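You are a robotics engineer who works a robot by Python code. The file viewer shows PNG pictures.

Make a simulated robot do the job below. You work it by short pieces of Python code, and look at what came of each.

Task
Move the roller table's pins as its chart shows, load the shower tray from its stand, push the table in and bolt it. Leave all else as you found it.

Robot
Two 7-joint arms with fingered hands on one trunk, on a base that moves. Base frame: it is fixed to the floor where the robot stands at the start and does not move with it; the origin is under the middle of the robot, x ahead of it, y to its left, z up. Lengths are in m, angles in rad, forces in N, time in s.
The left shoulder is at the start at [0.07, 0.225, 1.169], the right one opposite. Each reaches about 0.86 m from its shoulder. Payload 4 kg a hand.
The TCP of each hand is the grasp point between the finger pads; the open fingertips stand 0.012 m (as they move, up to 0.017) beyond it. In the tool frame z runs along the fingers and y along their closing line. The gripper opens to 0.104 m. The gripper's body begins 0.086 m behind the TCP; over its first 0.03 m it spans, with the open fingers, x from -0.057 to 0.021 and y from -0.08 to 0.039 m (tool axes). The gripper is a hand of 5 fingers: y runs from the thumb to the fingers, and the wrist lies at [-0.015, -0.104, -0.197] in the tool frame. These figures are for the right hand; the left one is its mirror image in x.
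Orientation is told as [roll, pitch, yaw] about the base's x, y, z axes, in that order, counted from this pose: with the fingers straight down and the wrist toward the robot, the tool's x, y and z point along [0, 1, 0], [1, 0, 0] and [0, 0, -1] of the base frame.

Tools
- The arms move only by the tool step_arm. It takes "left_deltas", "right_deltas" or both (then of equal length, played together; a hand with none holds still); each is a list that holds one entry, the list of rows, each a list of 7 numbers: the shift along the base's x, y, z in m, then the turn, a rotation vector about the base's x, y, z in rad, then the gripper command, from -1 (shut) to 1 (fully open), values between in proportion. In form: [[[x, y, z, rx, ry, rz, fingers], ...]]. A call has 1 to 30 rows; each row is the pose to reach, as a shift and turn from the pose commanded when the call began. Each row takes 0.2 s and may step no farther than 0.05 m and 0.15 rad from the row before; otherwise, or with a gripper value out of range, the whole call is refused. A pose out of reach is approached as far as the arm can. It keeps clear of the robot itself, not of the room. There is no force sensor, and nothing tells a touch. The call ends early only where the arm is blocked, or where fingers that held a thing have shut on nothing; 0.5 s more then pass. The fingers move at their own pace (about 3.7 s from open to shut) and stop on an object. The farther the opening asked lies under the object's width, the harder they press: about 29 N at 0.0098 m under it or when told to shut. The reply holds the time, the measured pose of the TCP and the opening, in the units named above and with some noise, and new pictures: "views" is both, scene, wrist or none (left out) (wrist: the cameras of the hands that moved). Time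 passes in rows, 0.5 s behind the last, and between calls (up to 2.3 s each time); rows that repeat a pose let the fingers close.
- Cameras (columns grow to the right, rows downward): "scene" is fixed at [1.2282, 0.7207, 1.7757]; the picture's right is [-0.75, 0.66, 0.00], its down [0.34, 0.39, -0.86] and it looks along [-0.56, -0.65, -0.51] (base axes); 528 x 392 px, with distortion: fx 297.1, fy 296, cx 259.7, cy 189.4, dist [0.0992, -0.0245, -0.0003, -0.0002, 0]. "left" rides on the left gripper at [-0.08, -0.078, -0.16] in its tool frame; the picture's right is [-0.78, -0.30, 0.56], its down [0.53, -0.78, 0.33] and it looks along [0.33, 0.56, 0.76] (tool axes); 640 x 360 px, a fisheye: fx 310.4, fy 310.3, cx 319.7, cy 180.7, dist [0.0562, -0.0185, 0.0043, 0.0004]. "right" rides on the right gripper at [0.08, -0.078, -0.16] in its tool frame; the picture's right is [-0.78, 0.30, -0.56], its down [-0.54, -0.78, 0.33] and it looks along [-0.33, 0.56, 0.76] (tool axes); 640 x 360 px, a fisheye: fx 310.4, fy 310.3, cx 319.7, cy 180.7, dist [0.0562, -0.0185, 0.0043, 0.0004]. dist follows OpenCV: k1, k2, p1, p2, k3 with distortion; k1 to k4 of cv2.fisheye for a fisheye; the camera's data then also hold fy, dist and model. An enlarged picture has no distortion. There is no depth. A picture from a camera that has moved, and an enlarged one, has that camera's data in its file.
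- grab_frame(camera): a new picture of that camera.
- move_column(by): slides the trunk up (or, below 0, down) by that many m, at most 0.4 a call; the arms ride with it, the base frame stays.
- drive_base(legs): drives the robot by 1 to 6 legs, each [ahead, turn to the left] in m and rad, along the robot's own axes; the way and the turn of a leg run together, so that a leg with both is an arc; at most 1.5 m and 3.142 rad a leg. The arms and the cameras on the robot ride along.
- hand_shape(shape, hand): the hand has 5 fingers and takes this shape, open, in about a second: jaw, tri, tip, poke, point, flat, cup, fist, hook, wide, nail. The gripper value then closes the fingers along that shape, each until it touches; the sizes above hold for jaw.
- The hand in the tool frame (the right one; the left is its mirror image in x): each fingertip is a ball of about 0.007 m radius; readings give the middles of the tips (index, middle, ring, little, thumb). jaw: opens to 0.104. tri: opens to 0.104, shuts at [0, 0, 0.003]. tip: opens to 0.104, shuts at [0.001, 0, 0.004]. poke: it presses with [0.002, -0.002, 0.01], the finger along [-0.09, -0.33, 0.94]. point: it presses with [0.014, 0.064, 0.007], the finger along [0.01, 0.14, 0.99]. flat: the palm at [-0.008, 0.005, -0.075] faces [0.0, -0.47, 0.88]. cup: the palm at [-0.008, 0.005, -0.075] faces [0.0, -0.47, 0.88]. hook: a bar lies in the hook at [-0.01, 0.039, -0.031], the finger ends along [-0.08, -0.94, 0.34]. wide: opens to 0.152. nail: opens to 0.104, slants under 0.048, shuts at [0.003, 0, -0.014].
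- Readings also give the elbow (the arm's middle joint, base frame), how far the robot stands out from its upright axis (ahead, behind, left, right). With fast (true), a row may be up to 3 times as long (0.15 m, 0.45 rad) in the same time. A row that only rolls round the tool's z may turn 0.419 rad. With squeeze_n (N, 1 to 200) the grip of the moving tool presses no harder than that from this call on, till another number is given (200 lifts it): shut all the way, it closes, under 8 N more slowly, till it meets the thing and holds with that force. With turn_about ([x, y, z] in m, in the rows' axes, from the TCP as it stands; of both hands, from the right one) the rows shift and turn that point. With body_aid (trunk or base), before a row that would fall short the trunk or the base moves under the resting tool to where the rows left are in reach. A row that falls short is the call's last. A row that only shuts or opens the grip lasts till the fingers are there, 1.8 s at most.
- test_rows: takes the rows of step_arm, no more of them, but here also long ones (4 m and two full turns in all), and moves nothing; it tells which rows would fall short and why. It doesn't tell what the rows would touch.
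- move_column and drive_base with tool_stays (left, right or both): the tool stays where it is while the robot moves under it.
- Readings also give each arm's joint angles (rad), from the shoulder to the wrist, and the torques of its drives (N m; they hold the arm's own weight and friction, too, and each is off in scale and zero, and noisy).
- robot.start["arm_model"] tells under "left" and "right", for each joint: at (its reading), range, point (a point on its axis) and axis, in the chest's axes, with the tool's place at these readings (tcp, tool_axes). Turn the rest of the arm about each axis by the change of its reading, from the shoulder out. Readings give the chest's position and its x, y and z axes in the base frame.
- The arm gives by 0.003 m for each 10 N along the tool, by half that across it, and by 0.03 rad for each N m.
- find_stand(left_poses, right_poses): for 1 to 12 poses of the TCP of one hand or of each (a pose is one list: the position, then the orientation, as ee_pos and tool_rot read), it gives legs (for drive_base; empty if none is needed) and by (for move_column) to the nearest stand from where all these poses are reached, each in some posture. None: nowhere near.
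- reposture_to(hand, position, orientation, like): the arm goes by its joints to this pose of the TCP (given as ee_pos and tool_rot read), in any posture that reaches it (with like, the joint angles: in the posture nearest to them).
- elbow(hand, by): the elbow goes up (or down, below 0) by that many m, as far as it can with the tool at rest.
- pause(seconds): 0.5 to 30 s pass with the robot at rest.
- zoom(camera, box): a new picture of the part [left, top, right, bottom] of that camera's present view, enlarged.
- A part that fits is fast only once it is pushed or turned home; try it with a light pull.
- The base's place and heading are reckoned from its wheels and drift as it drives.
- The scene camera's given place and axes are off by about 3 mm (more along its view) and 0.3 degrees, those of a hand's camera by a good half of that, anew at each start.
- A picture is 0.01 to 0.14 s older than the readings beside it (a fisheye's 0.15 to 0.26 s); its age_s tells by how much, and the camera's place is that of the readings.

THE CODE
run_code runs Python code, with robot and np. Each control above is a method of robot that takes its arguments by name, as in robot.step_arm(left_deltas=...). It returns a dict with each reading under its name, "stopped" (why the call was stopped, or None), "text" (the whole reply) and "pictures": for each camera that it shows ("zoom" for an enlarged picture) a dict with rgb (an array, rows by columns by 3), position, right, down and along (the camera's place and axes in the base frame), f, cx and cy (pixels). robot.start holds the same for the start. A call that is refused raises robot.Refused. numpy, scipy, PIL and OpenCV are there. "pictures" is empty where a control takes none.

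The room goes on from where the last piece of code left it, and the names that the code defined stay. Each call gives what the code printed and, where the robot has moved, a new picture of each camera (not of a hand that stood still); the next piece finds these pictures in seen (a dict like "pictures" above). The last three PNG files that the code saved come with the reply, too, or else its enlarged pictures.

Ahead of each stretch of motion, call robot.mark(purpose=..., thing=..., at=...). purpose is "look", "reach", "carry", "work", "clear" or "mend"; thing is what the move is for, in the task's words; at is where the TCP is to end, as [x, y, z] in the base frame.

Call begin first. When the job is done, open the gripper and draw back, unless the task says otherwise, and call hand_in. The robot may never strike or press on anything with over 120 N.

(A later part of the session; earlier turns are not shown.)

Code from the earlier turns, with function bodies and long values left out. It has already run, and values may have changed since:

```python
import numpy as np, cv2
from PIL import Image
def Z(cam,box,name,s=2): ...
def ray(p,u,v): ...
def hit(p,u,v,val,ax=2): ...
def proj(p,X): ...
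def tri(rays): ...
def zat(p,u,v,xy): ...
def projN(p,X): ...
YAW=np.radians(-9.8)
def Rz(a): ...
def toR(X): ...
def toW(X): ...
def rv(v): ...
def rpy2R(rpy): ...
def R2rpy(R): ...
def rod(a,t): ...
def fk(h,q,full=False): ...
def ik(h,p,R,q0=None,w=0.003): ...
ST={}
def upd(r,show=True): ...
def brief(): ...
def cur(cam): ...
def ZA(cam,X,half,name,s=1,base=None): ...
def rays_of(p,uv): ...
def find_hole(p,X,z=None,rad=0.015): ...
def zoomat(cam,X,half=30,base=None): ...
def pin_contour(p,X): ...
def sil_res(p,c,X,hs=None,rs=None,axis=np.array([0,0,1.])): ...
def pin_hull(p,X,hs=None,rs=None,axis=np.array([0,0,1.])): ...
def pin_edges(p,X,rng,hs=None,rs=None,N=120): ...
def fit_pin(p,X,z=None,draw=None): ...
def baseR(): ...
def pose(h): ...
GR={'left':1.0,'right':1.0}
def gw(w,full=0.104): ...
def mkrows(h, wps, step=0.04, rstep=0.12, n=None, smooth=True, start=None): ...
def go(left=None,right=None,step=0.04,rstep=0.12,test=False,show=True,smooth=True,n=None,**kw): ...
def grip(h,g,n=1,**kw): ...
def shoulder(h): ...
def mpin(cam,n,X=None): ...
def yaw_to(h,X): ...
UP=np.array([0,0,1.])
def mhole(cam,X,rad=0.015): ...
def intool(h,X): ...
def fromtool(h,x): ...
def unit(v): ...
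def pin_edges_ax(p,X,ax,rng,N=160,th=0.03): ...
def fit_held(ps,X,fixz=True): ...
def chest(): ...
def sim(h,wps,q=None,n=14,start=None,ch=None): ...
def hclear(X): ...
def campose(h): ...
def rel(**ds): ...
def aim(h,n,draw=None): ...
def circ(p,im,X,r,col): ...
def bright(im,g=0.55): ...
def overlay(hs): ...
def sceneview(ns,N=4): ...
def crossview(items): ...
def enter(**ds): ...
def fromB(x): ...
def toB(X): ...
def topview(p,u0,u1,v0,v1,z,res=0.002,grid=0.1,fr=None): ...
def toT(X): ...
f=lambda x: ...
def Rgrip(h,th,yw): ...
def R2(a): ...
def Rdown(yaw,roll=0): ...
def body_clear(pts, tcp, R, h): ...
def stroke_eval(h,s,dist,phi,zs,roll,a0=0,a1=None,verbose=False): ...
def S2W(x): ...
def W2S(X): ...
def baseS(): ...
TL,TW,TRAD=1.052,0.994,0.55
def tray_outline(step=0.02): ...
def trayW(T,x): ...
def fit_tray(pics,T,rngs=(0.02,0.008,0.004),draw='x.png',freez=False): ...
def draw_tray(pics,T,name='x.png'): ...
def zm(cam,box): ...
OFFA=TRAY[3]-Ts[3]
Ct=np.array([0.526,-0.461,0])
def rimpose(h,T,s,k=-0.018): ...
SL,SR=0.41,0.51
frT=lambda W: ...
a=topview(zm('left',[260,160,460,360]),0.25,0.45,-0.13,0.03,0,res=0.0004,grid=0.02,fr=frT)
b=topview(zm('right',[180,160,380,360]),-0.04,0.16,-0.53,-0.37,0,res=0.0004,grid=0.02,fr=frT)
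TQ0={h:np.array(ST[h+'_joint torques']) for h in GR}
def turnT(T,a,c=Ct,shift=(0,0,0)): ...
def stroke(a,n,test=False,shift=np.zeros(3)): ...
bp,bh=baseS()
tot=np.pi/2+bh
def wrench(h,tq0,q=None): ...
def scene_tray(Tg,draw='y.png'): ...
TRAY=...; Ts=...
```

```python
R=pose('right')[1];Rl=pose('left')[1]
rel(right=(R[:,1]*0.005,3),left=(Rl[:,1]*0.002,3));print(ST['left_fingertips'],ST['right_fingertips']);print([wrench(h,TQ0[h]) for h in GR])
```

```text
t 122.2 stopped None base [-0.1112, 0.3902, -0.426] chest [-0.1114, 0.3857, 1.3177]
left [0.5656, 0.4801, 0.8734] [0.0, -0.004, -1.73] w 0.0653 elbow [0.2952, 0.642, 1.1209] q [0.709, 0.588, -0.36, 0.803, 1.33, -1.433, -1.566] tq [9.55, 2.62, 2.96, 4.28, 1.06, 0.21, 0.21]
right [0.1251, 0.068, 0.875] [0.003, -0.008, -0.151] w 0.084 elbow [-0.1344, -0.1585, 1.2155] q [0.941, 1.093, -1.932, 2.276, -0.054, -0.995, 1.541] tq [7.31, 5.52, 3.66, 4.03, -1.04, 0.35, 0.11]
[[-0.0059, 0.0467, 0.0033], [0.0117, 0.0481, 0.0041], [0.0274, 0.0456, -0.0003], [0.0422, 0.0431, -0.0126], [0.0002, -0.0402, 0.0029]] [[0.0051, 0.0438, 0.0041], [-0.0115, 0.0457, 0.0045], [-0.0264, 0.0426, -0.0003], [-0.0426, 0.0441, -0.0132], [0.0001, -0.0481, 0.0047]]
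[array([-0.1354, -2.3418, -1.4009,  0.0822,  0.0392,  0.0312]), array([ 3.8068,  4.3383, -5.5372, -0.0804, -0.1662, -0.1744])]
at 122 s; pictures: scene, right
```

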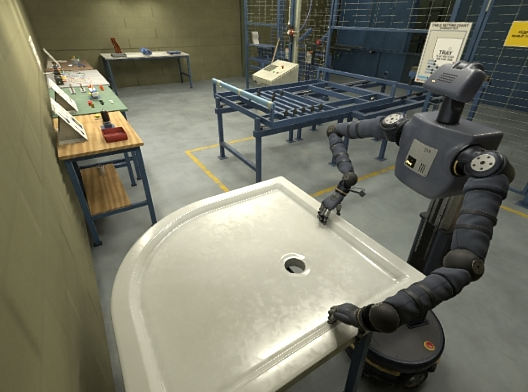

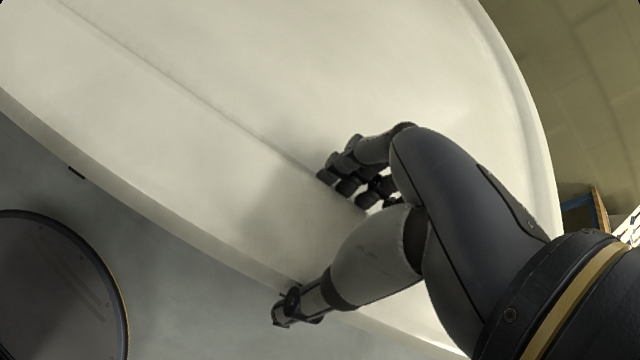

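```python
a=zm('right',[230,130,430,330]);b=zm('left',[210,130,410,330]);Image.fromarray(np.hstack([bright(a['rgb'],0.7),bright(b['rgb'],0.7)])).save('x.png')
Z('scene',[305,185,365,230],'a1',2)
print(proj(cur('left'),pose('right')[0]))
print(Rz(-TRAY[3])@(pose('right')[0]-TRAY[:3]),Rz(-TRAY[3])@(pose('left')[0]-TRAY[:3]))
Z('left',[420,0,640,100],'c1',2);
```

```text
[ 410.8238 -138.5158]
[ 0.0388 -0.5089 -0.017 ] [ 0.4112 -0.0343 -0.0186]
at 122 s; pictures: x.png, a1.png, c1.png
```

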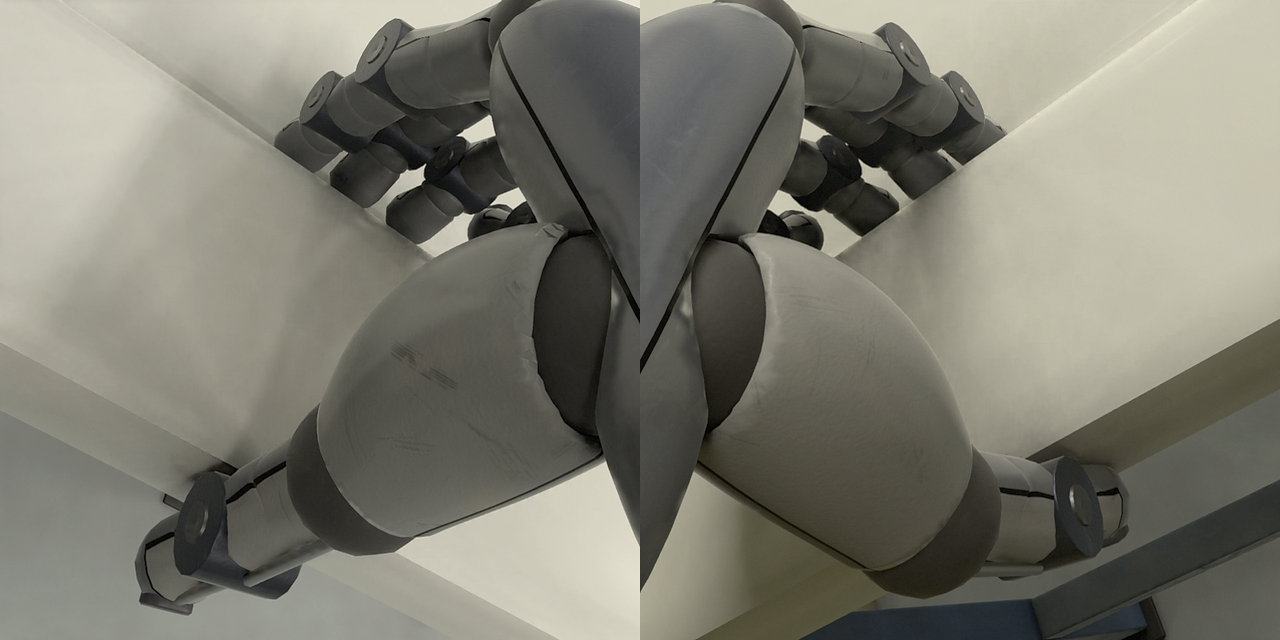

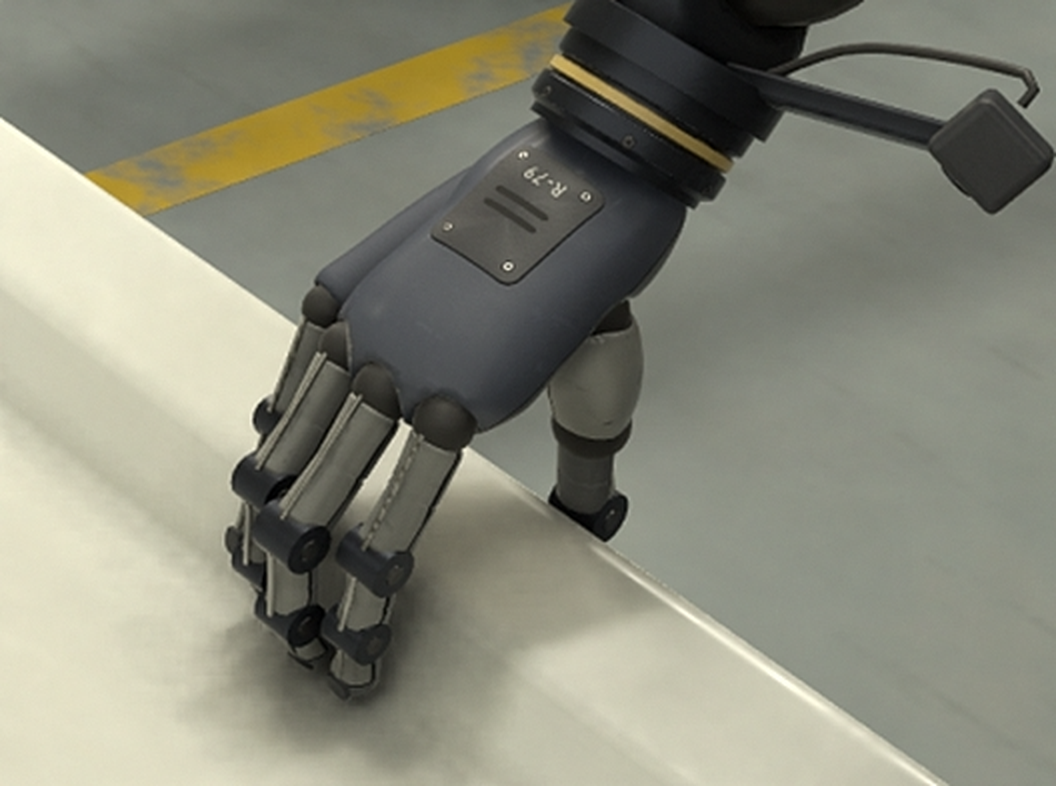

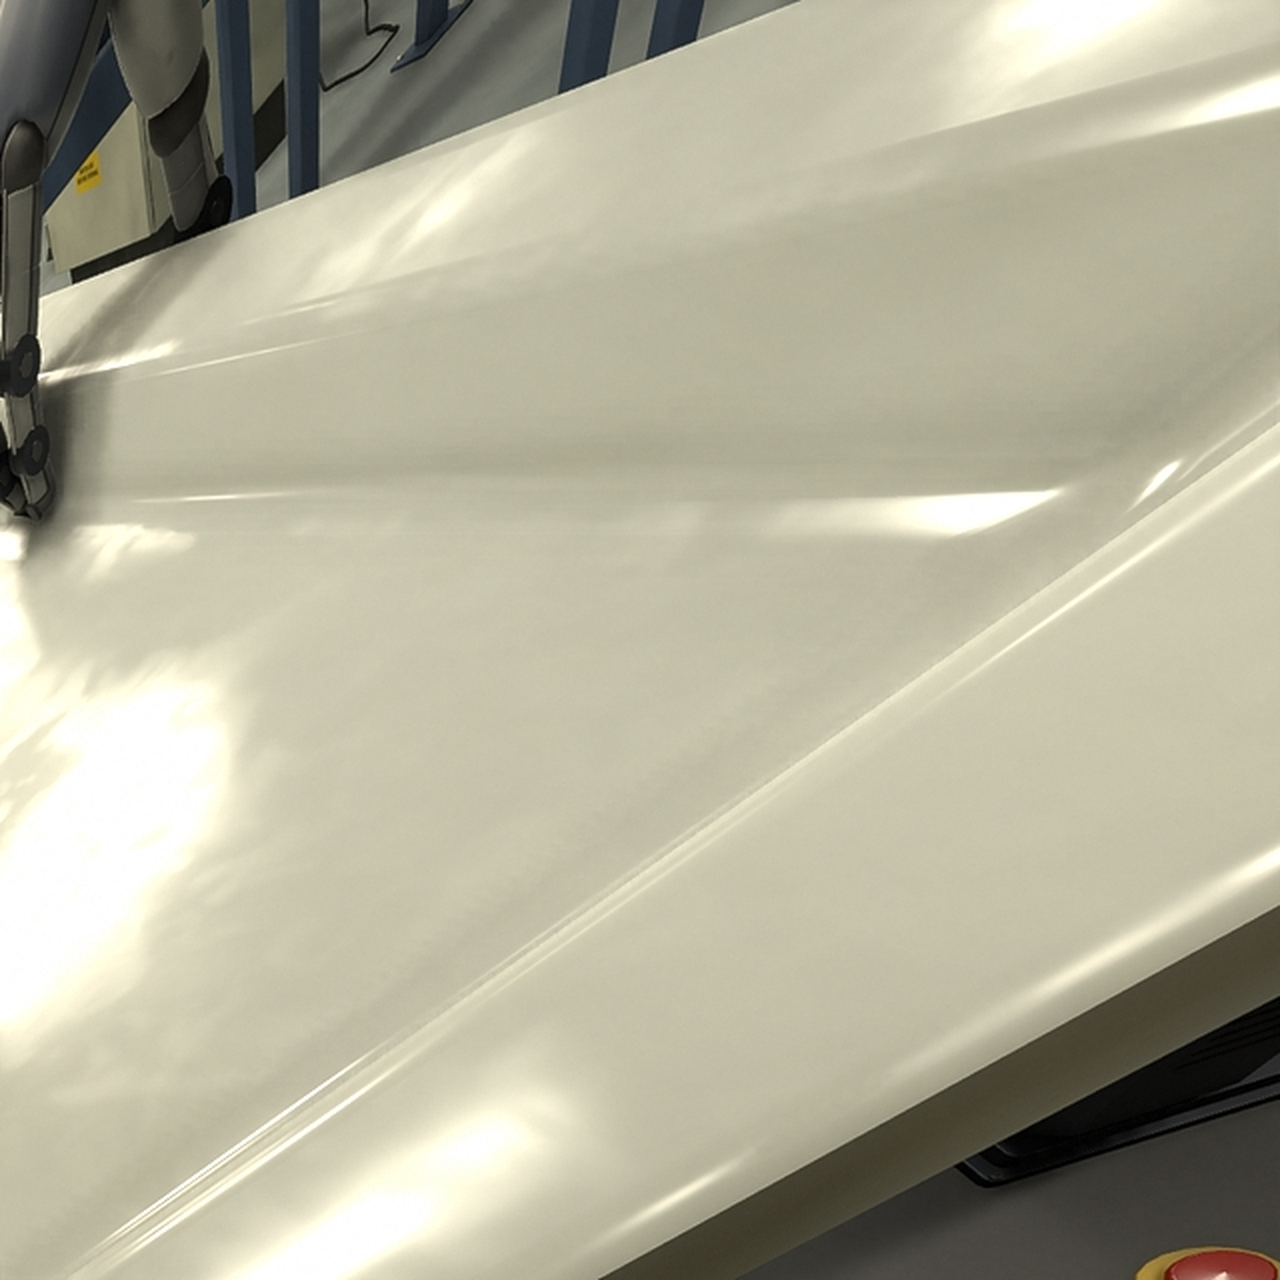

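```python
stroke(np.radians(8),5)
TRAY=turnT(TRAY,np.radians(8));Ts=scene_tray(turnT(Ts,np.radians(7)))
print(ST['left_fingertips'],ST['right_fingertips']);print([wrench(h,TQ0[h]) for h in GR])
```

```text
t 123.7 stopped None base [-0.1113, 0.3902, -0.427] chest [-0.1106, 0.3886, 1.3201]
left [0.5129, 0.4695, 0.8757] [0.016, -0.024, -1.579] w 0.0612 elbow [0.2385, 0.6953, 1.0833] q [0.41, 0.667, -0.271, 1.26, 1.326, -1.299, -1.234] tq [2.31, 3.29, -0.97, 4.64, 2.05, -5.81, 0.69]
right [0.1206, 0.0069, 0.8762] [0.004, -0.002, -0.012] w 0.0744 elbow [-0.1737, -0.1702, 1.2588] q [1.07, 1.264, -1.99, 2.173, 0.054, -0.627, 1.332] tq [14.27, 6.39, 10.82, -4.45, -3.4, -1.45, -0.32]
scene: C [0.6333 0.1002 0.892 ] yaw 3.892412825881329 [125] 0.0001150437894168614
[[-0.0047, 0.0463, 0.0041], [0.0121, 0.0481, 0.0035], [0.0279, 0.0475, 0.0], [0.0422, 0.0431, -0.0126], [0.0131, -0.0392, 0.0019]] [[0.0063, 0.0367, 0.0048], [-0.0113, 0.0362, 0.0036], [-0.0272, 0.0368, 0.0005], [-0.0424, 0.0407, -0.0121], [0.0112, -0.0535, 0.0026]]
[array([-26.042 ,  -4.3294,   7.5257,   0.4184,   0.2825,  -0.4792]), array([ 28.8068,  -0.2945, -17.1732,   0.6111,  -0.1303,   0.3519])]
at 124 s; pictures: scene, right, left, y.png
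```

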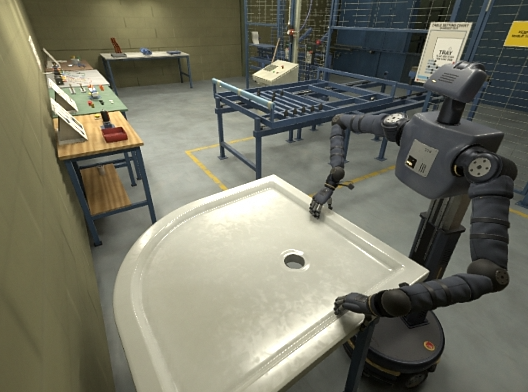

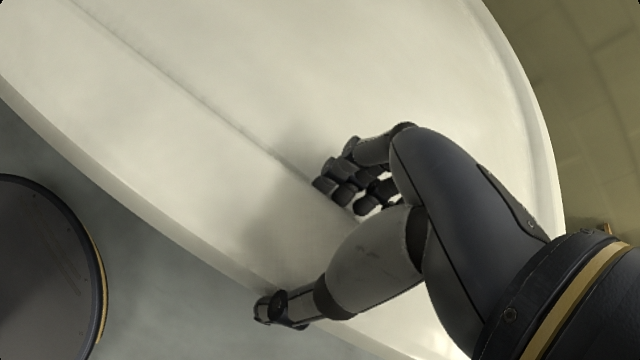

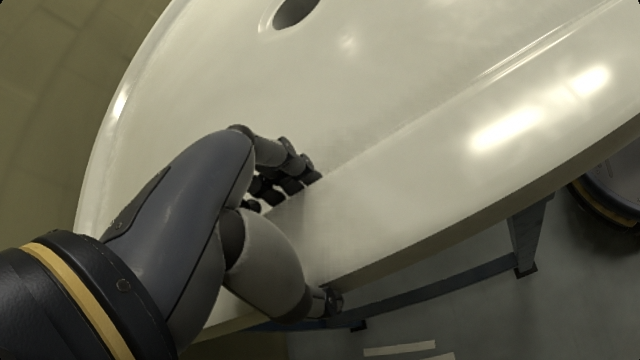

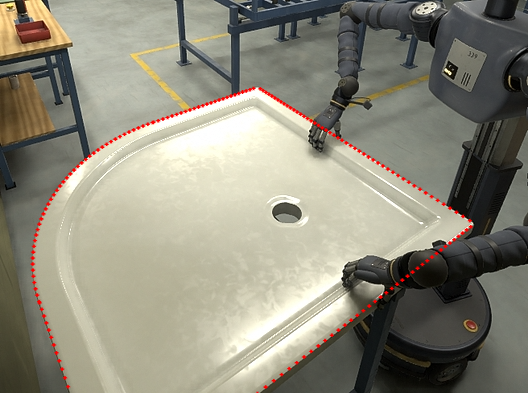

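```python
def T_from_scene(Ts): return np.r_[S2W(toR(Ts[:3])),Ts[3]+OFFA]
TRAY=T_from_scene(Ts);COMt=np.array([0.5,-0.47,0])
def inT(X,T=None): T=TRAY if T is None else T;return Rz(-T[3])@(np.array(X)-T[:3])
print([inT(pose(h)[0]) for h in GR])
def stroke(a,n,pd=0.2,da=0,dz=(0,0),test=False):
    G=trayW(TRAY,COMt);mid=(pose('left')[0]+pose('right')[0])/2;d=G-mid;d[2]=0;C=G+pd*unit(d);Aa={}
    w=np.minimum(1,np.minimum(np.arange(n)+1,n-np.arange(n))/2.);ts=np.cumsum(w)/w.sum()
    for h,z in zip(['left','right'],dz):
        p=pose(h)[0];Aa[h+'_deltas']=[[[*map(float,C+Rz(a*t)@(p-C)-p+z*UP*min(1,3*t)),0,0,float((a+da)*t),-1] for t in ts]]
    if test: print(robot.test_rows(**Aa)['text'].split('\n')[0]);return
    upd(robot.step_arm(**Aa));return inT(C)
def after(c,a):
    global Ts,TRAY
    Ts=scene_tray(turnT(Ts,a,c));TRAY=T_from_scene(Ts)
    print('hands in tray',[inT(pose(h)[0]) for h in GR],'yaw',[np.degrees(ST[h+'_tool_rot'][2]-TRAY[3]) for h in GR]);print(ST['left_fingertips'],ST['right_fingertips']);print([wrench(h,TQ0[h]) for h in GR])
c=stroke(np.radians(8),6,da=np.radians(-3),dz=(0,0.002));after(c,np.radians(7))
```

```text
[array([ 0.3963, -0.0323, -0.0163]), array([ 0.0463, -0.5276, -0.0158])]
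t 125.5 stopped None base [-0.1112, 0.3902, -0.427] chest [-0.1102, 0.3879, 1.3187]
left [0.437, 0.4332, 0.8779] [0.023, -0.024, -1.489] w 0.0599 elbow [0.1863, 0.7227, 1.069] q [0.169, 0.682, -0.251, 1.651, 1.199, -1.182, -0.908] tq [-0.18, 1.87, -3.74, 5.22, 2.84, -4.88, 0.56]
right [0.1122, -0.0821, 0.8774] [0.011, -0.011, 0.084] w 0.0733 elbow [-0.2108, -0.1683, 1.2894] q [1.272, 1.395, -2.126, 1.969, 0.414, -0.246, 0.89] tq [13.23, 4.17, 9.65, -3.99, -1.2, -0.09, -0.33]
scene: C [0.6237 0.0777 0.892 ] yaw 11.75690601736575 [112] 0.00012866909157299722
hands in tray [array([ 0.3926, -0.0311, -0.0141]), array([ 0.0429, -0.5298, -0.0146])] yaw [np.float64(-88.13098248876295), np.float64(1.9952786853155504)]
[[-0.0027, 0.0472, 0.0037], [0.0121, 0.0481, 0.0035], [0.0281, 0.0455, 0.0006], [0.0422, 0.0431, -0.0126], [0.0119, -0.037, 0.002]] [[0.0054, 0.0369, 0.0044], [-0.0104, 0.0377, 0.0029], [-0.0271, 0.0358, -0.0004], [-0.0424, 0.0407, -0.0121], [0.0105, -0.0479, 0.0037]]
[array([-24.9078,  -5.5515,   0.8624,   0.4397,  -0.1222,  -0.2037]), array([ 30.6965,  -4.1382, -20.0353,   1.6829,   0.7536,   0.7796])]
at 125 s; pictures: scene, right, left, y.png
```

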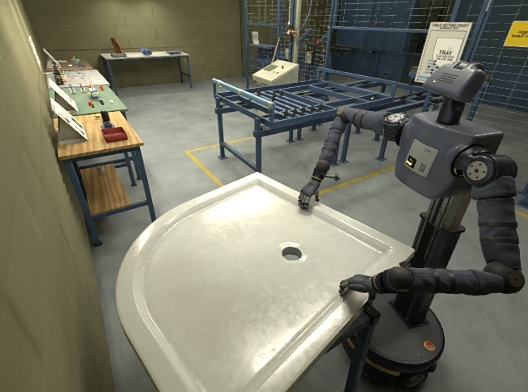

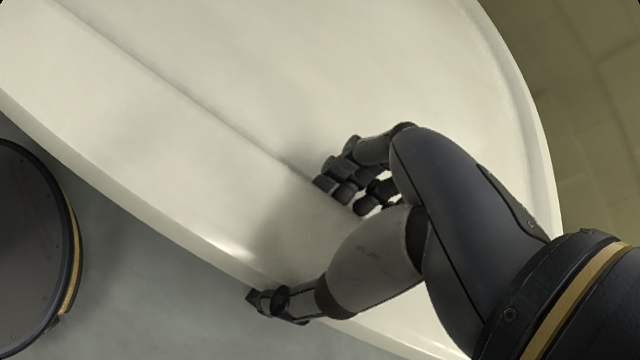

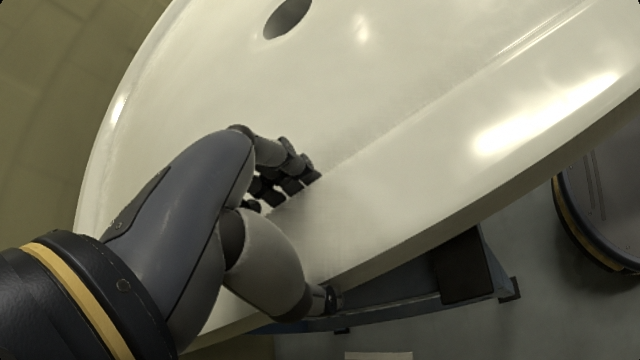

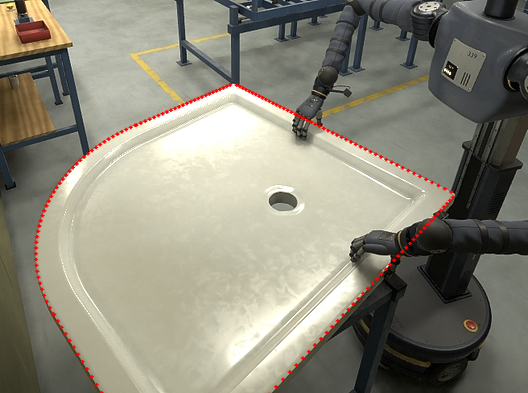

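```python
stroke(np.radians(16),9,pd=0.17,test=True)
c=stroke(np.radians(16),9,pd=0.17,da=np.radians(-1.5));after(c,np.radians(15.5))
```

```text
every row is in reach
t 129.8 stopped None base [-0.1112, 0.3902, -0.427] chest [-0.1115, 0.3891, 1.3199]
left [0.3033, 0.3388, 0.8809] [0.026, -0.029, -1.232] w 0.06 elbow [0.0964, 0.6901, 1.018] q [-0.073, 0.454, -0.382, 2.084, 0.553, -1.155, -0.281] tq [-2.83, -1.1, -7.79, 3.13, 3.97, -2.99, 0.44]
right [0.1337, -0.2464, 0.8778] [0.013, -0.008, 0.333] w 0.0743 elbow [-0.1996, -0.1494, 1.201] q [0.424, 1.185, -0.782, 1.229, 2.007, -0.812, -1.211] tq [13.4, 16.19, 8.0, -0.18, 0.13, 4.69, -0.5]
scene: C [0.6108 0.038  0.892 ] yaw 27.146820614760212 [101] 0.00011726023856228004
hands in tray [array([ 0.3846, -0.0295, -0.0111]), array([ 0.0406, -0.5324, -0.0142])] yaw [np.float64(-88.79588175129525), np.float64(0.8720131866785875)]
[[-0.0035, 0.0461, 0.0041], [0.0121, 0.0481, 0.0035], [0.0281, 0.0455, 0.0006], [0.0422, 0.0431, -0.0126], [0.0119, -0.0362, 0.0015]] [[0.0065, 0.0394, 0.0047], [-0.0106, 0.0387, 0.0034], [-0.0282, 0.0373, 0.0006], [-0.0424, 0.0407, -0.0121], [0.011, -0.0483, 0.0035]]
[array([-22.8044, -15.2847, -10.0593,   1.2657,  -1.0251,   0.6372]), array([  5.6441, -14.6785,   2.2054,   1.8247,  -2.6098,  -0.769 ])]
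at 130 s; pictures: scene, right, left, y.png
```

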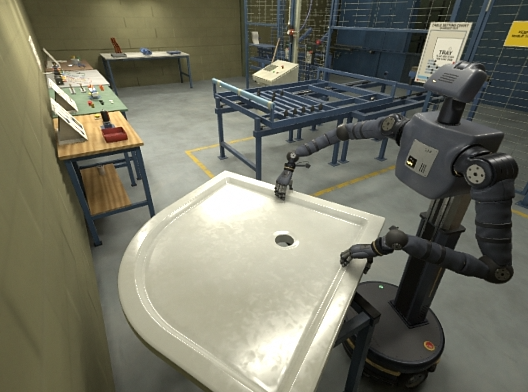

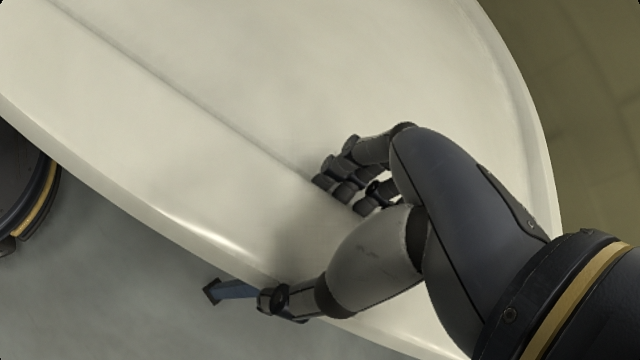

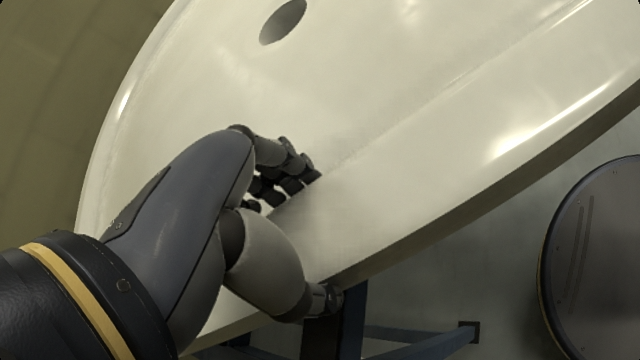

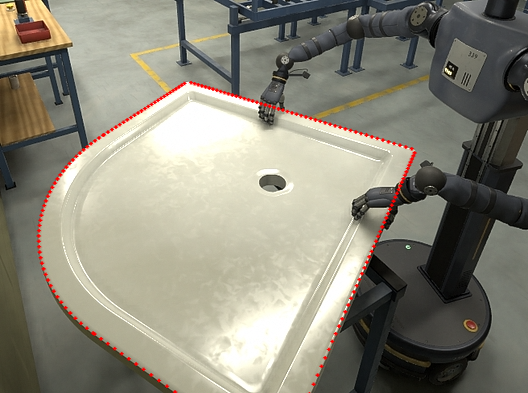

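```python
print('-v leg',W2S(hit(seen['right'],213,291,0)),'COM',toR(trayW(Ts,COMt)))
G=toR(trayW(Ts,COMt));bp,bh=baseS()
piv=inT(S2W(G+[0.17,0.0,0]))
for a in [30,33,36]:
    T=turnT(TRAY,np.radians(a),piv);C=W2S(trayW(T,Ct));print(a,C,np.degrees(np.arctan2(*(C[:2]-bp)[::-1])),np.degrees(T[3]-YAW-OFFA)-90,inT(fromB([0,0,0]),T))
def ev(h,s,dh,a1,verbose=False):
    c,Cx=chest();Cx=Rz(dh)@Cx;q=np.array(ST[h+'_joint angles']);E=0;cl=9;Q=[]
    for a in np.linspace(0,a1,5):
        p,R=rimpose(h,turnT(TRAY,a,piv),s);p=Cx.T@(p-c);R=Cx.T@R;q,e,pts=ik(h,p,R,q,w=0.002);E=max(E,e);cl=min(cl,body_clear(pts,p,R,h));Q.append(q)
        if verbose: print(p.round(2),q.round(2))
    Q=np.array(Q);print(h,s,dh,round(E,3),round(cl,3),Q[:,3].min().round(2),Q[:,3].max().round(2))
for dh in [0,-0.22]:
    for s in [0.55,0.65,0.72]: ev('left',s,dh,np.radians(34))
    for s in [0.12,0.2]: ev('right',s,dh,np.radians(34))
```

```text
-v leg [ 0.344  -0.3426  0.    ] COM [0.5918 0.0181 0.892 ]
30 [ 0.6211 -0.0402  0.892 ] -27.09810353611543 -32.85317938523979 [ 0.4415  0.3777 -0.892 ]
33 [ 0.6243 -0.0475  0.892 ] -27.435870848448538 -29.85317938523979 [ 0.4902  0.3875 -0.892 ]
36 [ 0.628  -0.0546  0.892 ] -27.746318150734922 -26.853179385239798 [ 0.5393  0.3946 -0.892 ]
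left 0.55 0 0.0 0.05 1.59 1.94
left 0.65 0 0.0 0.057 1.18 1.92
left 0.72 0 0.0 0.065 0.72 1.95
right 0.12 0 0.001 0.052 0.81 2.43
right 0.2 0 0.015 0.077 0.13 2.32
left 0.55 -0.22 0.0 0.044 1.74 2.09
left 0.65 -0.22 0.0 0.05 1.36 2.07
left 0.72 -0.22 0.0 0.07 0.99 2.09
right 0.12 -0.22 0.0 0.047 0.59 2.38
right 0.2 -0.22 0.034 0.073 0.13 2.25
at 130 s; pictures: none, as the robot has not moved
```

```python
def rimpose(h,T,s,k=-0.02):
    g=np.array([s,-0.038,k]) if h=='left' else np.array([0.038,-s,k])
    return trayW(T,g),Rdown(T[3]+(-np.pi/2 if h=='left' else 0))
SL,SR=0.63,0.135
robot.mark(purpose='reach',thing='shower tray',at=rimpose('left',TRAY,SL)[0].tolist())
grip('both',1)
Ts=scene_tray(Ts,None);TRAY=T_from_scene(Ts)
pl,pr=pose('left')[0],pose('right')[0]
go(left=[(pl+0.055*UP,),rimpose('left',TRAY,SL,0.04)],right=[(pr+0.055*UP,),rimpose('right',TRAY,SR,0.04)])
draw_tray([cur('left'),cur('right')],TRAY)
frT=lambda W:trayW(TRAY,W)
a=topview(cur('left'),SL-0.16,SL+0.04,-0.13,0.03,0,res=0.0004,grid=0.02,fr=frT);b=topview(cur('right'),-0.04,0.16,-0.14,0.02,0,res=0.0004,grid=0.02,fr=frT)
Image.fromarray(np.hstack([a[:400],b[:400]])).save('y.png')
```

```text
t 134.6 stopped None base [-0.1112, 0.3902, -0.426] chest [-0.1103, 0.3856, 1.3195]
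left [0.2955, 0.3336, 0.8733] [0.0, 0.003, -1.246] w 0.0953 elbow [0.0996, 0.6901, 1.0167] q [-0.07, 0.452, -0.398, 2.075, 0.565, -1.182, -0.278] tq [4.02, 1.05, 2.74, 5.81, 0.31, 1.13, 0.1]
right [0.1395, -0.2516, 0.8754] [0.006, -0.003, 0.332] w 0.0971 elbow [-0.1944, -0.1517, 1.1976] q [0.449, 1.173, -0.791, 1.215, 1.981, -0.815, -1.197] tq [8.77, 19.03, 5.0, 1.64, 0.74, 0.39, -0.03]
scene: C [0.6108 0.0379 0.892 ] yaw 27.142544437776763 [101] 0.00011782553426232209
t 137.6 stopped None base [-0.1112, 0.3902, -0.426] chest [-0.1099, 0.3859, 1.3193]
left [0.5034, 0.3988, 0.9301] [0.0, -0.002, -1.256] w 0.0953 elbow [0.2316, 0.6698, 1.0689] q [0.389, 0.571, -0.234, 1.564, 1.016, -1.293, -0.639] tq [8.27, 3.28, 4.92, 4.96, 0.5, 1.09, 0.12]
right [0.0252, 0.0775, 0.9316] [0.001, 0.0, 0.321] w 0.0971 elbow [-0.2632, -0.1515, 1.2904] q [0.143, 1.534, -1.168, 2.512, 0.079, -0.555, 0.873] tq [2.99, 14.33, 1.98, 5.19, -0.23, 0.72, -0.06]
at 138 s; pictures: scene, right, left, x.png, y.png
```

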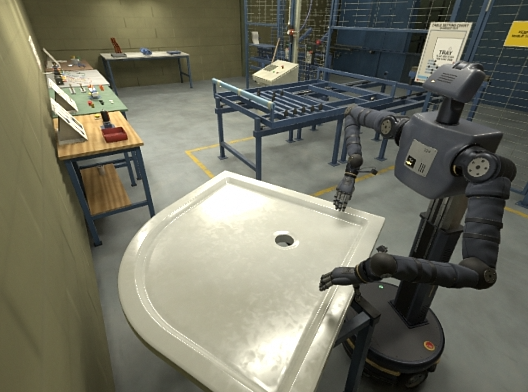

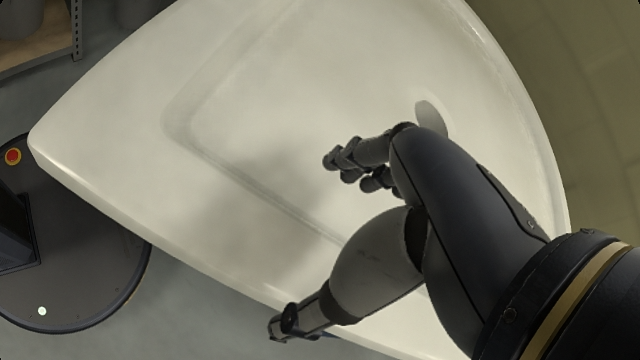

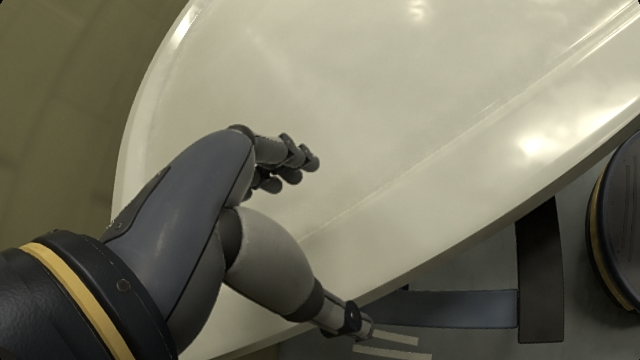

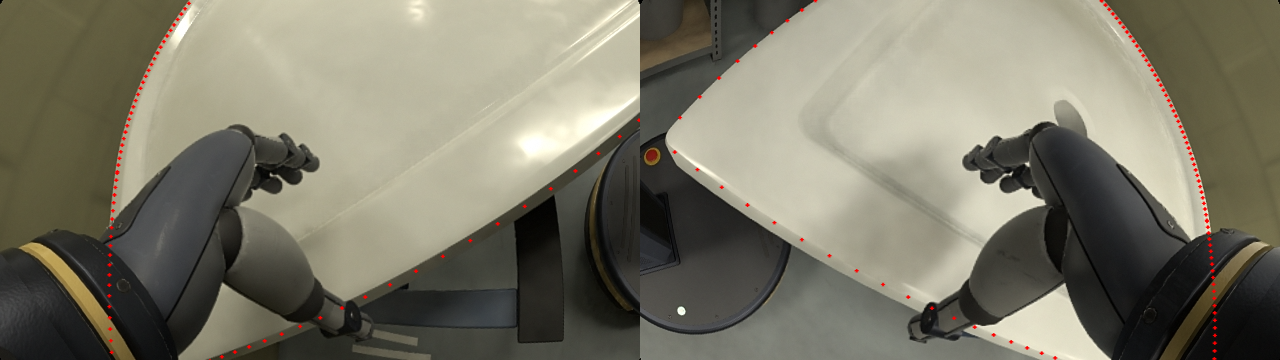

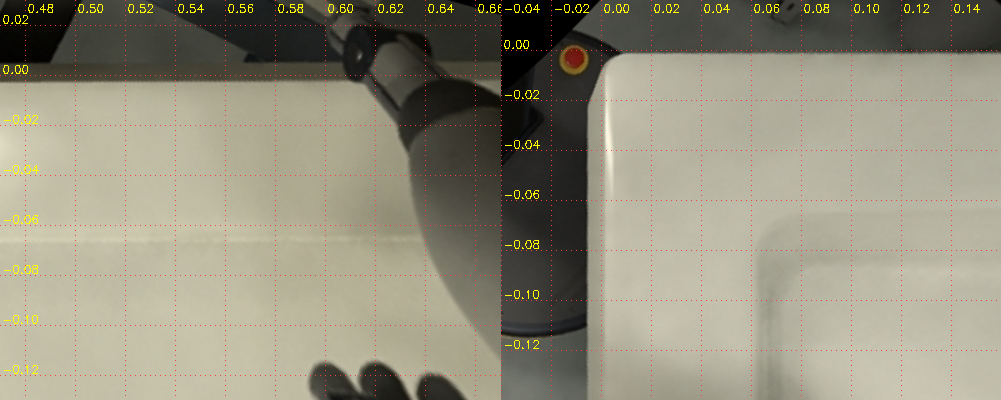

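```python
go(left=[rimpose('left',TRAY,SL)],right=[rimpose('right',TRAY,SR)],step=0.03,show=False)
TQ0={h:np.array(ST[h+'_joint torques']) for h in GR}
grip('both',-1)
def stroke(a,n,piv,da=0,dz=(0,0),test=False):
    C=trayW(TRAY,piv);Aa={}
    w=np.minimum(1,np.minimum(np.arange(n)+1,n-np.arange(n))/2.);ts=np.cumsum(w)/w.sum()
    for h,z in zip(['left','right'],dz):
        p=pose(h)[0];Aa[h+'_deltas']=[[[*map(float,C+Rz(a*t)@(p-C)-p+z*UP*min(1,3*t)),0,0,float((a+da)*t),-1] for t in ts]]
    if test: print(robot.test_rows(**Aa)['text'].split('\n')[0]);return
    upd(robot.step_arm(**Aa));return piv
robot.mark(purpose='work',thing='shower tray',at=rimpose('left',turnT(TRAY,np.radians(35),piv),SL)[0].tolist())
c=stroke(np.radians(18),11,piv,da=np.radians(-2));after(c,np.radians(16))
```

```text
t 143.3 stopped None base [-0.1112, 0.3902, -0.427] chest [-0.1116, 0.387, 1.3185]
left [0.5379, 0.4069, 0.8744] [0.005, -0.006, -1.254] w 0.075 elbow [0.2431, 0.6472, 1.0673] q [0.447, 0.518, -0.257, 1.278, 1.044, -1.176, -0.843] tq [9.36, 2.48, 3.96, 5.72, 1.04, 1.1, 0.25]
right [0.0055, 0.128, 0.8729] [-0.002, -0.008, 0.316] w 0.0795 elbow [-0.2649, -0.1348, 1.2134] q [-0.017, 1.3, -1.237, 2.417, -0.248, -0.675, 0.97] tq [2.4, 11.57, 1.31, 5.57, -0.19, 0.99, 0.13]
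t 146.0 stopped None base [-0.1112, 0.3902, -0.427] chest [-0.1123, 0.391, 1.3199]
left [0.407, 0.3345, 0.8754] [0.01, -0.023, -0.966] w 0.0659 elbow [0.139, 0.6448, 1.0134] q [0.108, 0.36, -0.302, 1.833, 0.487, -1.157, -0.175] tq [2.99, -2.97, -4.24, 6.79, 3.47, -0.96, 0.5]
right [-0.0247, -0.0903, 0.8756] [0.014, -0.016, 0.61] w 0.0682 elbow [-0.2438, -0.1607, 1.3419] q [-0.497, 1.717, -0.593, 1.88, -0.073, 0.349, 0.88] tq [10.99, 21.04, 8.63, -7.56, 1.16, -4.59, -0.62]
scene: C [ 0.5979 -0.0151  0.892 ] yaw 41.211360384704726 [139] 0.0001570209432331952
hands in tray [array([ 0.6238, -0.0356, -0.0166]), array([ 0.0319, -0.1643, -0.0164])] yaw [np.float64(-87.61974417075986), np.float64(2.678404341857879)]
[[-0.0037, 0.0471, 0.0045], [0.0124, 0.0474, 0.0038], [0.0286, 0.046, -0.0002], [0.0417, 0.0398, -0.0121], [0.0078, -0.0398, 0.0029]] [[0.0094, 0.0495, 0.0057], [-0.01, 0.0475, 0.0034], [-0.0266, 0.0446, 0.0002], [-0.0432, 0.0477, -0.0139], [0.0156, -0.0387, 0.0031]]
[array([-14.0026, -16.9784,  -0.4089,   1.543 ,  -0.3568,   0.7487]), array([ 17.1082, -22.727 ,   2.3966,   1.2076,  -1.1518,  -1.0848])]
at 146 s; pictures: scene, right, left, y.png
```

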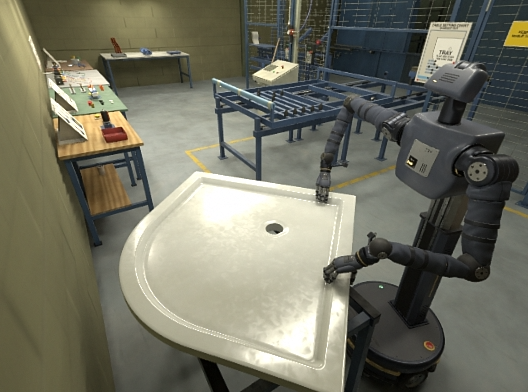

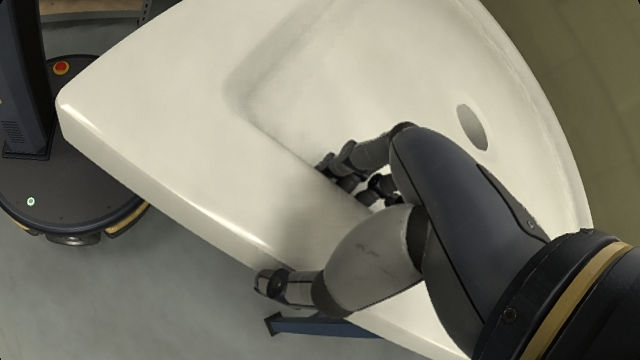

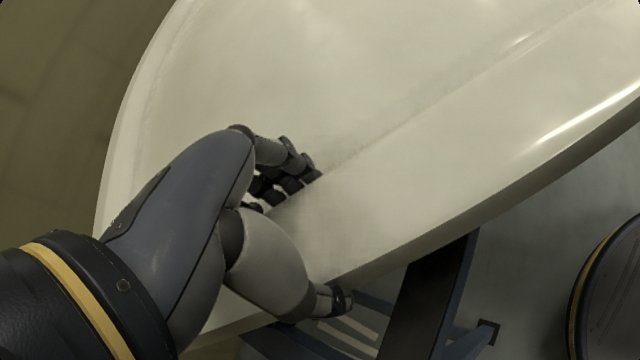

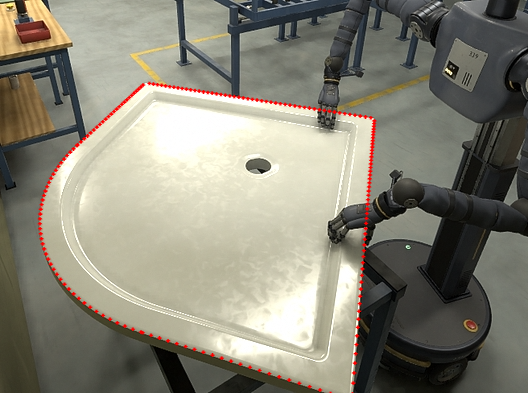

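```python
G=toR(trayW(Ts,COMt));print(G);piv=inT(S2W(G+[0.19,0.0,0]))
for a in [14,16,18,20]:
    T=turnT(TRAY,np.radians(a),piv);print(a,W2S(trayW(T,COMt)),np.degrees(T[3]-YAW-OFFA)-90,inT(fromB([0,0,0]),T));stroke(np.radians(a),11,piv,da=np.radians(-2),test=True)
```

```text
[ 0.5843 -0.039   0.892 ]
14 [ 0.5899 -0.085   0.892 ] -34.788639615295274 [ 0.4418  0.3654 -0.892 ]
every row is in reach
16 [ 0.5917 -0.0914  0.892 ] -32.78863961529528 [ 0.4754  0.3718 -0.892 ]
every row is in reach
18 [ 0.5936 -0.0977  0.892 ] -30.78863961529528 [ 0.5092  0.3771 -0.892 ]
every row is in reach
20 [ 0.5958 -0.104   0.892 ] -28.78863961529528 [ 0.5433  0.3812 -0.892 ]
right hand would fall short: row 10, 11 (row 10: the arm is stretched; short by 0.006 m and 0.0 rad; the last pose is in reach with the trunk moved by -0.1 m; with body_aid the robot looks for a place from which the rows are in reach)
at 146 s; pictures: scene
```

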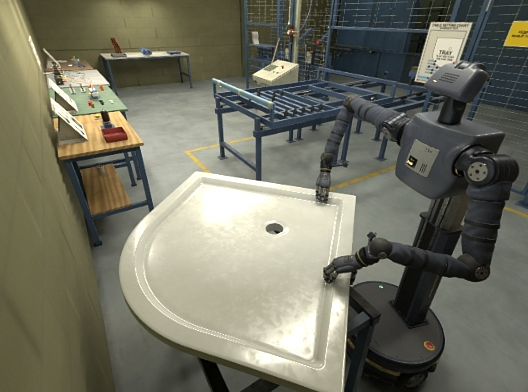

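```python
c=stroke(np.radians(18),11,piv,da=np.radians(-2));after(c,np.radians(17))
robot.mark(purpose='clear',thing='shower tray',at=(pose('left')[0]+0.1*UP).tolist())
grip('both',1)
Ts=scene_tray(Ts);TRAY=T_from_scene(Ts);print(inT(fromB([0,0,0])),np.degrees(ST['robot x, y, heading'][2]-TRAY[3]+np.pi/2))
```

```text
t 148.7 stopped None base [-0.1112, 0.3902, -0.427] chest [-0.1126, 0.389, 1.3189]
left [0.2767, 0.2139, 0.8755] [0.014, -0.019, -0.686] w 0.0642 elbow [0.1251, 0.5793, 0.9987] q [0.164, 0.201, -0.845, 1.911, -0.136, -1.332, 0.63] tq [3.25, -6.64, -3.72, 8.24, 2.84, 1.89, 0.42]
right [-0.0038, -0.3282, 0.8768] [0.009, -0.011, 0.889] w 0.067 elbow [-0.1449, -0.1467, 1.1769] q [0.609, 1.014, -0.524, 0.431, -1.356, 1.606, 0.967] tq [13.91, 11.51, 4.15, 5.83, 3.25, -5.02, -0.4]
scene: C [ 0.5918 -0.0786  0.892 ] yaw 57.94205475909351 [131] 0.0001362990332233372
hands in tray [array([ 0.6227, -0.034 , -0.0165]), array([ 0.0295, -0.1779, -0.0152])] yaw [np.float64(-88.30762028148561), np.float64(1.9332324516190587)]
[[-0.0036, 0.0479, 0.0042], [0.0124, 0.0474, 0.0038], [0.0286, 0.0475, 0.0009], [0.0417, 0.0398, -0.0121], [0.0058, -0.0385, 0.0028]] [[0.0094, 0.0495, 0.0057], [-0.01, 0.0478, 0.0027], [-0.0267, 0.0462, 0.0], [-0.0432, 0.0477, -0.0139], [0.0147, -0.0374, 0.0026]]
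[array([-15.1698, -19.1717,   2.186 ,   1.7717,  -1.738 ,   1.2383]), array([ 26.0224, -12.3312,  -7.6349,   1.4422,  -0.1018,  -0.7729])]
t 153.8 stopped None base [-0.1112, 0.3902, -0.426] chest [-0.111, 0.3843, 1.3189]
left [0.2724, 0.207, 0.8751] [0.003, 0.003, -0.694] w 0.0979 elbow [0.1277, 0.5808, 0.9978] q [0.169, 0.188, -0.848, 1.909, -0.117, -1.349, 0.627] tq [5.35, -2.89, 1.89, 5.97, -0.4, 0.96, 0.1]
right [0.0064, -0.3331, 0.8736] [-0.003, -0.003, 0.872] w 0.097 elbow [-0.1426, -0.1472, 1.1788] q [0.62, 1.005, -0.524, 0.433, -1.361, 1.574, 0.983] tq [7.59, 18.99, 1.48, 1.42, 0.37, 0.52, -0.04]
scene: C [ 0.5918 -0.0787  0.892 ] yaw 57.94276497874087 [131] 0.0001348675490269405
[ 0.5013  0.3744 -0.892 ] 16.58857217226845
at 154 s; pictures: scene, right, left, y.png
```

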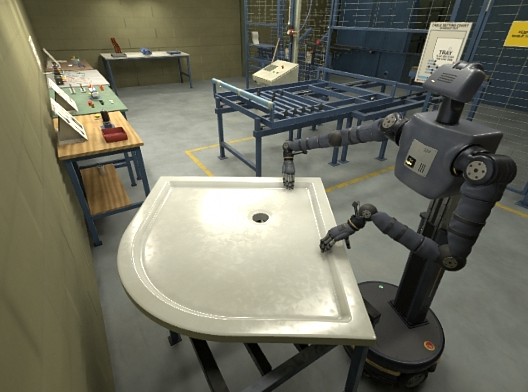

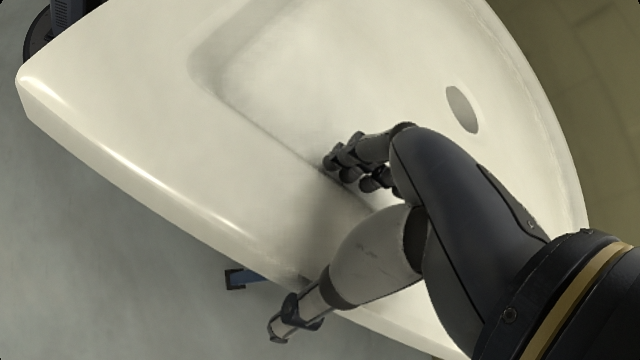

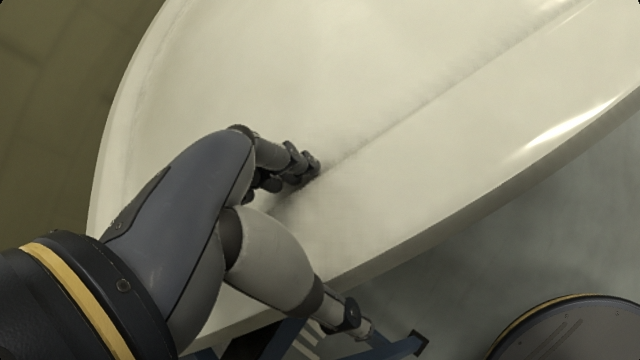

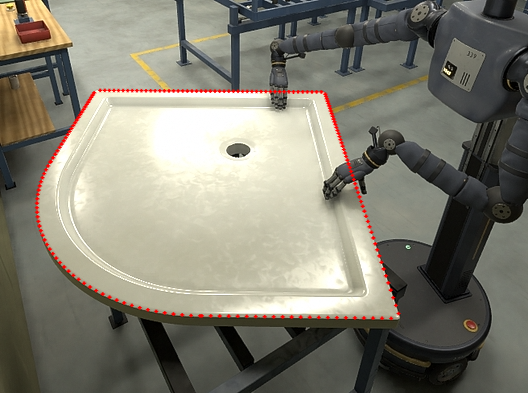

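```python
TH,YW=np.radians(37),np.radians(27);SG=0.518
def carrypose(h,T,i=0.0467,k=-0.0233,s=None):
    s=SG if s is None else s
    if h=='left':
        a=np.arcsin((s-(TW-TRAD))/(TRAD-0.0467));g=np.array([TL-TRAD+(TRAD-i)*np.cos(a),-s,k]);ex=0.075
    else: g=np.array([i,-s,k]);ex=0
    return trayW(T,g),Rz(T[3]-np.pi/2+ex)@Rgrip(h,TH,YW-(0.0 if h=='right' else 0.0))
# the left rim curves inward ahead of the grip: its inward normal leans back toward the robot
def carrypose(h,T,i=0.0467,k=-0.0233,s=None):
    s=SG if s is None else s
    if h=='left':
        a=np.arcsin((s-(TW-TRAD))/(TRAD-0.0467));g=np.array([TL-TRAD+(TRAD-i)*np.cos(a)+0.002,-s,k]);ex=-0.07
    else: g=np.array([i,-s,k]);ex=0
    return trayW(T,g),Rz(T[3]-np.pi/2+ex)@Rgrip(h,TH,YW)
for ne in [0.15,0.17,0.19]:
    Tb=np.array([ne,-0.526,-0.27,np.pi/2])
    for h in GR:
        p,R=carrypose(h,Tb);q,e,pts=ik(h,p,R,q0=[0.9,0.8,-0.35,0.9,1.05,-1.4,1.7]);p2,R2_=carrypose(h,Tb,0.005,0.01,SG-0.02);q2,e2,_=ik(h,p2,R2_,q0=q);print(ne,h,p.round(3),q.round(2),round(e,4),q2[3].round(2),round(e2,4))
robot.mark(purpose='reach',thing='shower tray',at=carrypose('left',TRAY)[0].tolist())
pl,pr=pose('left')[0],pose('right')[0]
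go(left=[(pl+0.12*UP,)],right=[(pr+0.12*UP,)])
upd(robot.drive_base(legs=[[0.225,-0.2895]]));print(inT(fromB([0,0,0])),np.degrees(ST['robot x, y, heading'][2]-TRAY[3]+np.pi/2))
```

```text
0.15 left [ 0.668  0.476 -0.293] [ 0.95  0.75 -0.37  0.76  1.07 -1.42  1.51] 0.0 0.71 0.0
0.15 right [ 0.668 -0.479 -0.293] [ 0.91  0.77 -0.36  0.82  1.07 -1.4   1.61] 0.0 0.79 0.0
0.17 left [ 0.688  0.476 -0.293] [ 1.07  0.69 -0.4   0.57  1.03 -1.38  1.44] 0.0001 0.51 0.0
0.17 right [ 0.688 -0.479 -0.293] [ 1.02  0.71 -0.4   0.65  1.03 -1.37  1.54] 0.0001 0.62 0.0
0.19 left [ 0.708  0.476 -0.293] [ 1.28  0.58 -0.44  0.19  0.98 -1.29  1.27] 0.0013 0.13 0.0034
0.19 right [ 0.708 -0.479 -0.293] [ 1.17  0.62 -0.43  0.38  0.99 -1.31  1.43] 0.0002 0.34 0.0
t 155.1 stopped None base [-0.1112, 0.3902, -0.426] chest [-0.1106, 0.3851, 1.319]
left [0.27, 0.2066, 0.9938] [0.003, 0.003, -0.694] w 0.1025 elbow [0.1981, 0.5476, 1.0265] q [0.422, 0.197, -0.906, 2.14, 0.056, -1.735, 0.709] tq [7.05, -2.46, 3.08, 4.78, -0.38, 0.82, 0.11]
right [0.0047, -0.3356, 0.9919] [-0.001, 0.002, 0.876] w 0.0971 elbow [-0.2107, -0.1591, 1.2319] q [0.473, 1.264, -0.422, 0.873, -1.208, 1.635, 1.276] tq [8.03, 22.91, 4.21, 1.08, 1.02, 0.44, 0.04]
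t 157.2 stopped None base [0.0847, 0.2665, -0.719] chest [0.085, 0.2605, 1.318]
left [0.3979, -0.0215, 0.9913] [0.006, 0.004, -0.991] w 0.1025 elbow [0.4261, 0.3265, 1.0263] q [0.422, 0.197, -0.904, 2.138, 0.056, -1.735, 0.709] tq [6.69, -2.66, 3.24, 4.48, -0.39, 0.87, 0.1]
right [-0.0153, -0.4621, 0.9903] [-0.001, 0.002, 0.576] w 0.0971 elbow [-0.1682, -0.2298, 1.2294] q [0.471, 1.265, -0.422, 0.873, -1.206, 1.635, 1.276] tq [7.94, 22.9, 4.04, 1.04, 0.86, 0.48, -0.02]
[ 0.5365  0.1454 -0.892 ] -0.1990912250646814
at 157 s; pictures: scene, right, left
```

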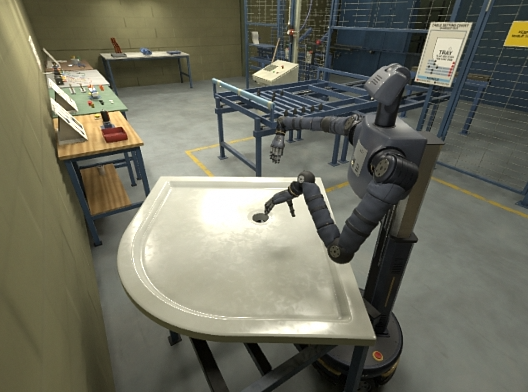

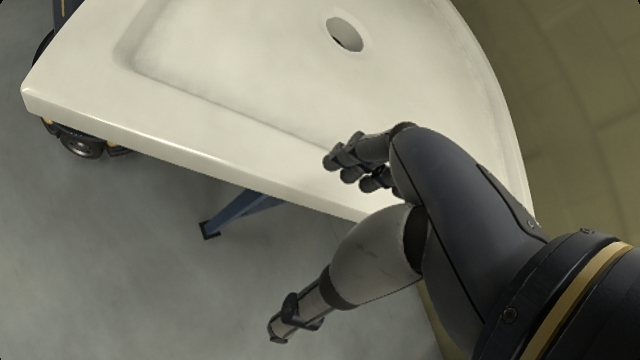

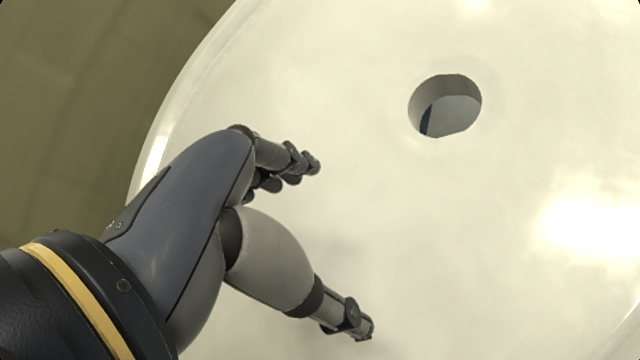

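```python
T,n,e=fit_tray([cur('left'),cur('right')],TRAY,draw=None);print(T-TRAY,n,e)
for h in ['right','left']:
    p,R=carrypose(h,TRAY,-0.01,0.19,SG-0.02)
    upd(robot.reposture_to(hand=h,position=p.tolist(),orientation=R2rpy(R).tolist(),like=[0.85,0.85,-0.35,0.85,1.1,-1.4,1.6]))
```

```text
[ 0.0129  0.0138  0.     -0.0349] [32, 6] 6.482504828726461e-05
t 164.4 stopped None base [0.0846, 0.2666, -0.719] chest [0.0846, 0.2611, 1.3183]
left [0.3971, -0.0206, 0.9926] [0.004, 0.002, -0.991] w 0.1025 elbow [0.4249, 0.3256, 1.0259] q [0.422, 0.195, -0.904, 2.14, 0.056, -1.735, 0.707] tq [6.85, -2.86, 3.2, 4.51, -0.46, 0.94, 0.1]
right [0.2116, -0.5692, 1.0821] [0.47, 0.922, -2.29] w 0.0971 elbow [-0.0188, -0.2657, 1.2127] q [1.014, 0.831, -0.258, 0.731, 1.005, -1.541, 1.48] tq [14.16, 10.68, 2.11, 5.29, 0.44, 0.54, -0.13]
t 167.3 stopped None base [0.0846, 0.2666, -0.719] chest [0.0854, 0.2631, 1.3186]
left [0.9136, 0.2405, 1.082] [-0.471, 0.925, 0.785] w 0.1025 elbow [0.5932, 0.4362, 1.2151] q [1.002, 0.846, -0.29, 0.757, 1.065, -1.553, 1.445] tq [10.64, 4.28, 3.42, 4.08, 0.37, 0.67, 0.06]
right [0.2121, -0.569, 1.0825] [0.471, 0.921, -2.289] w 0.0971 elbow [-0.0188, -0.2657, 1.2127] q [1.012, 0.831, -0.258, 0.735, 1.005, -1.541, 1.48] tq [13.54, 12.13, 2.13, 5.71, 0.43, 0.34, -0.02]
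at 167 s; pictures: scene, right, left
```

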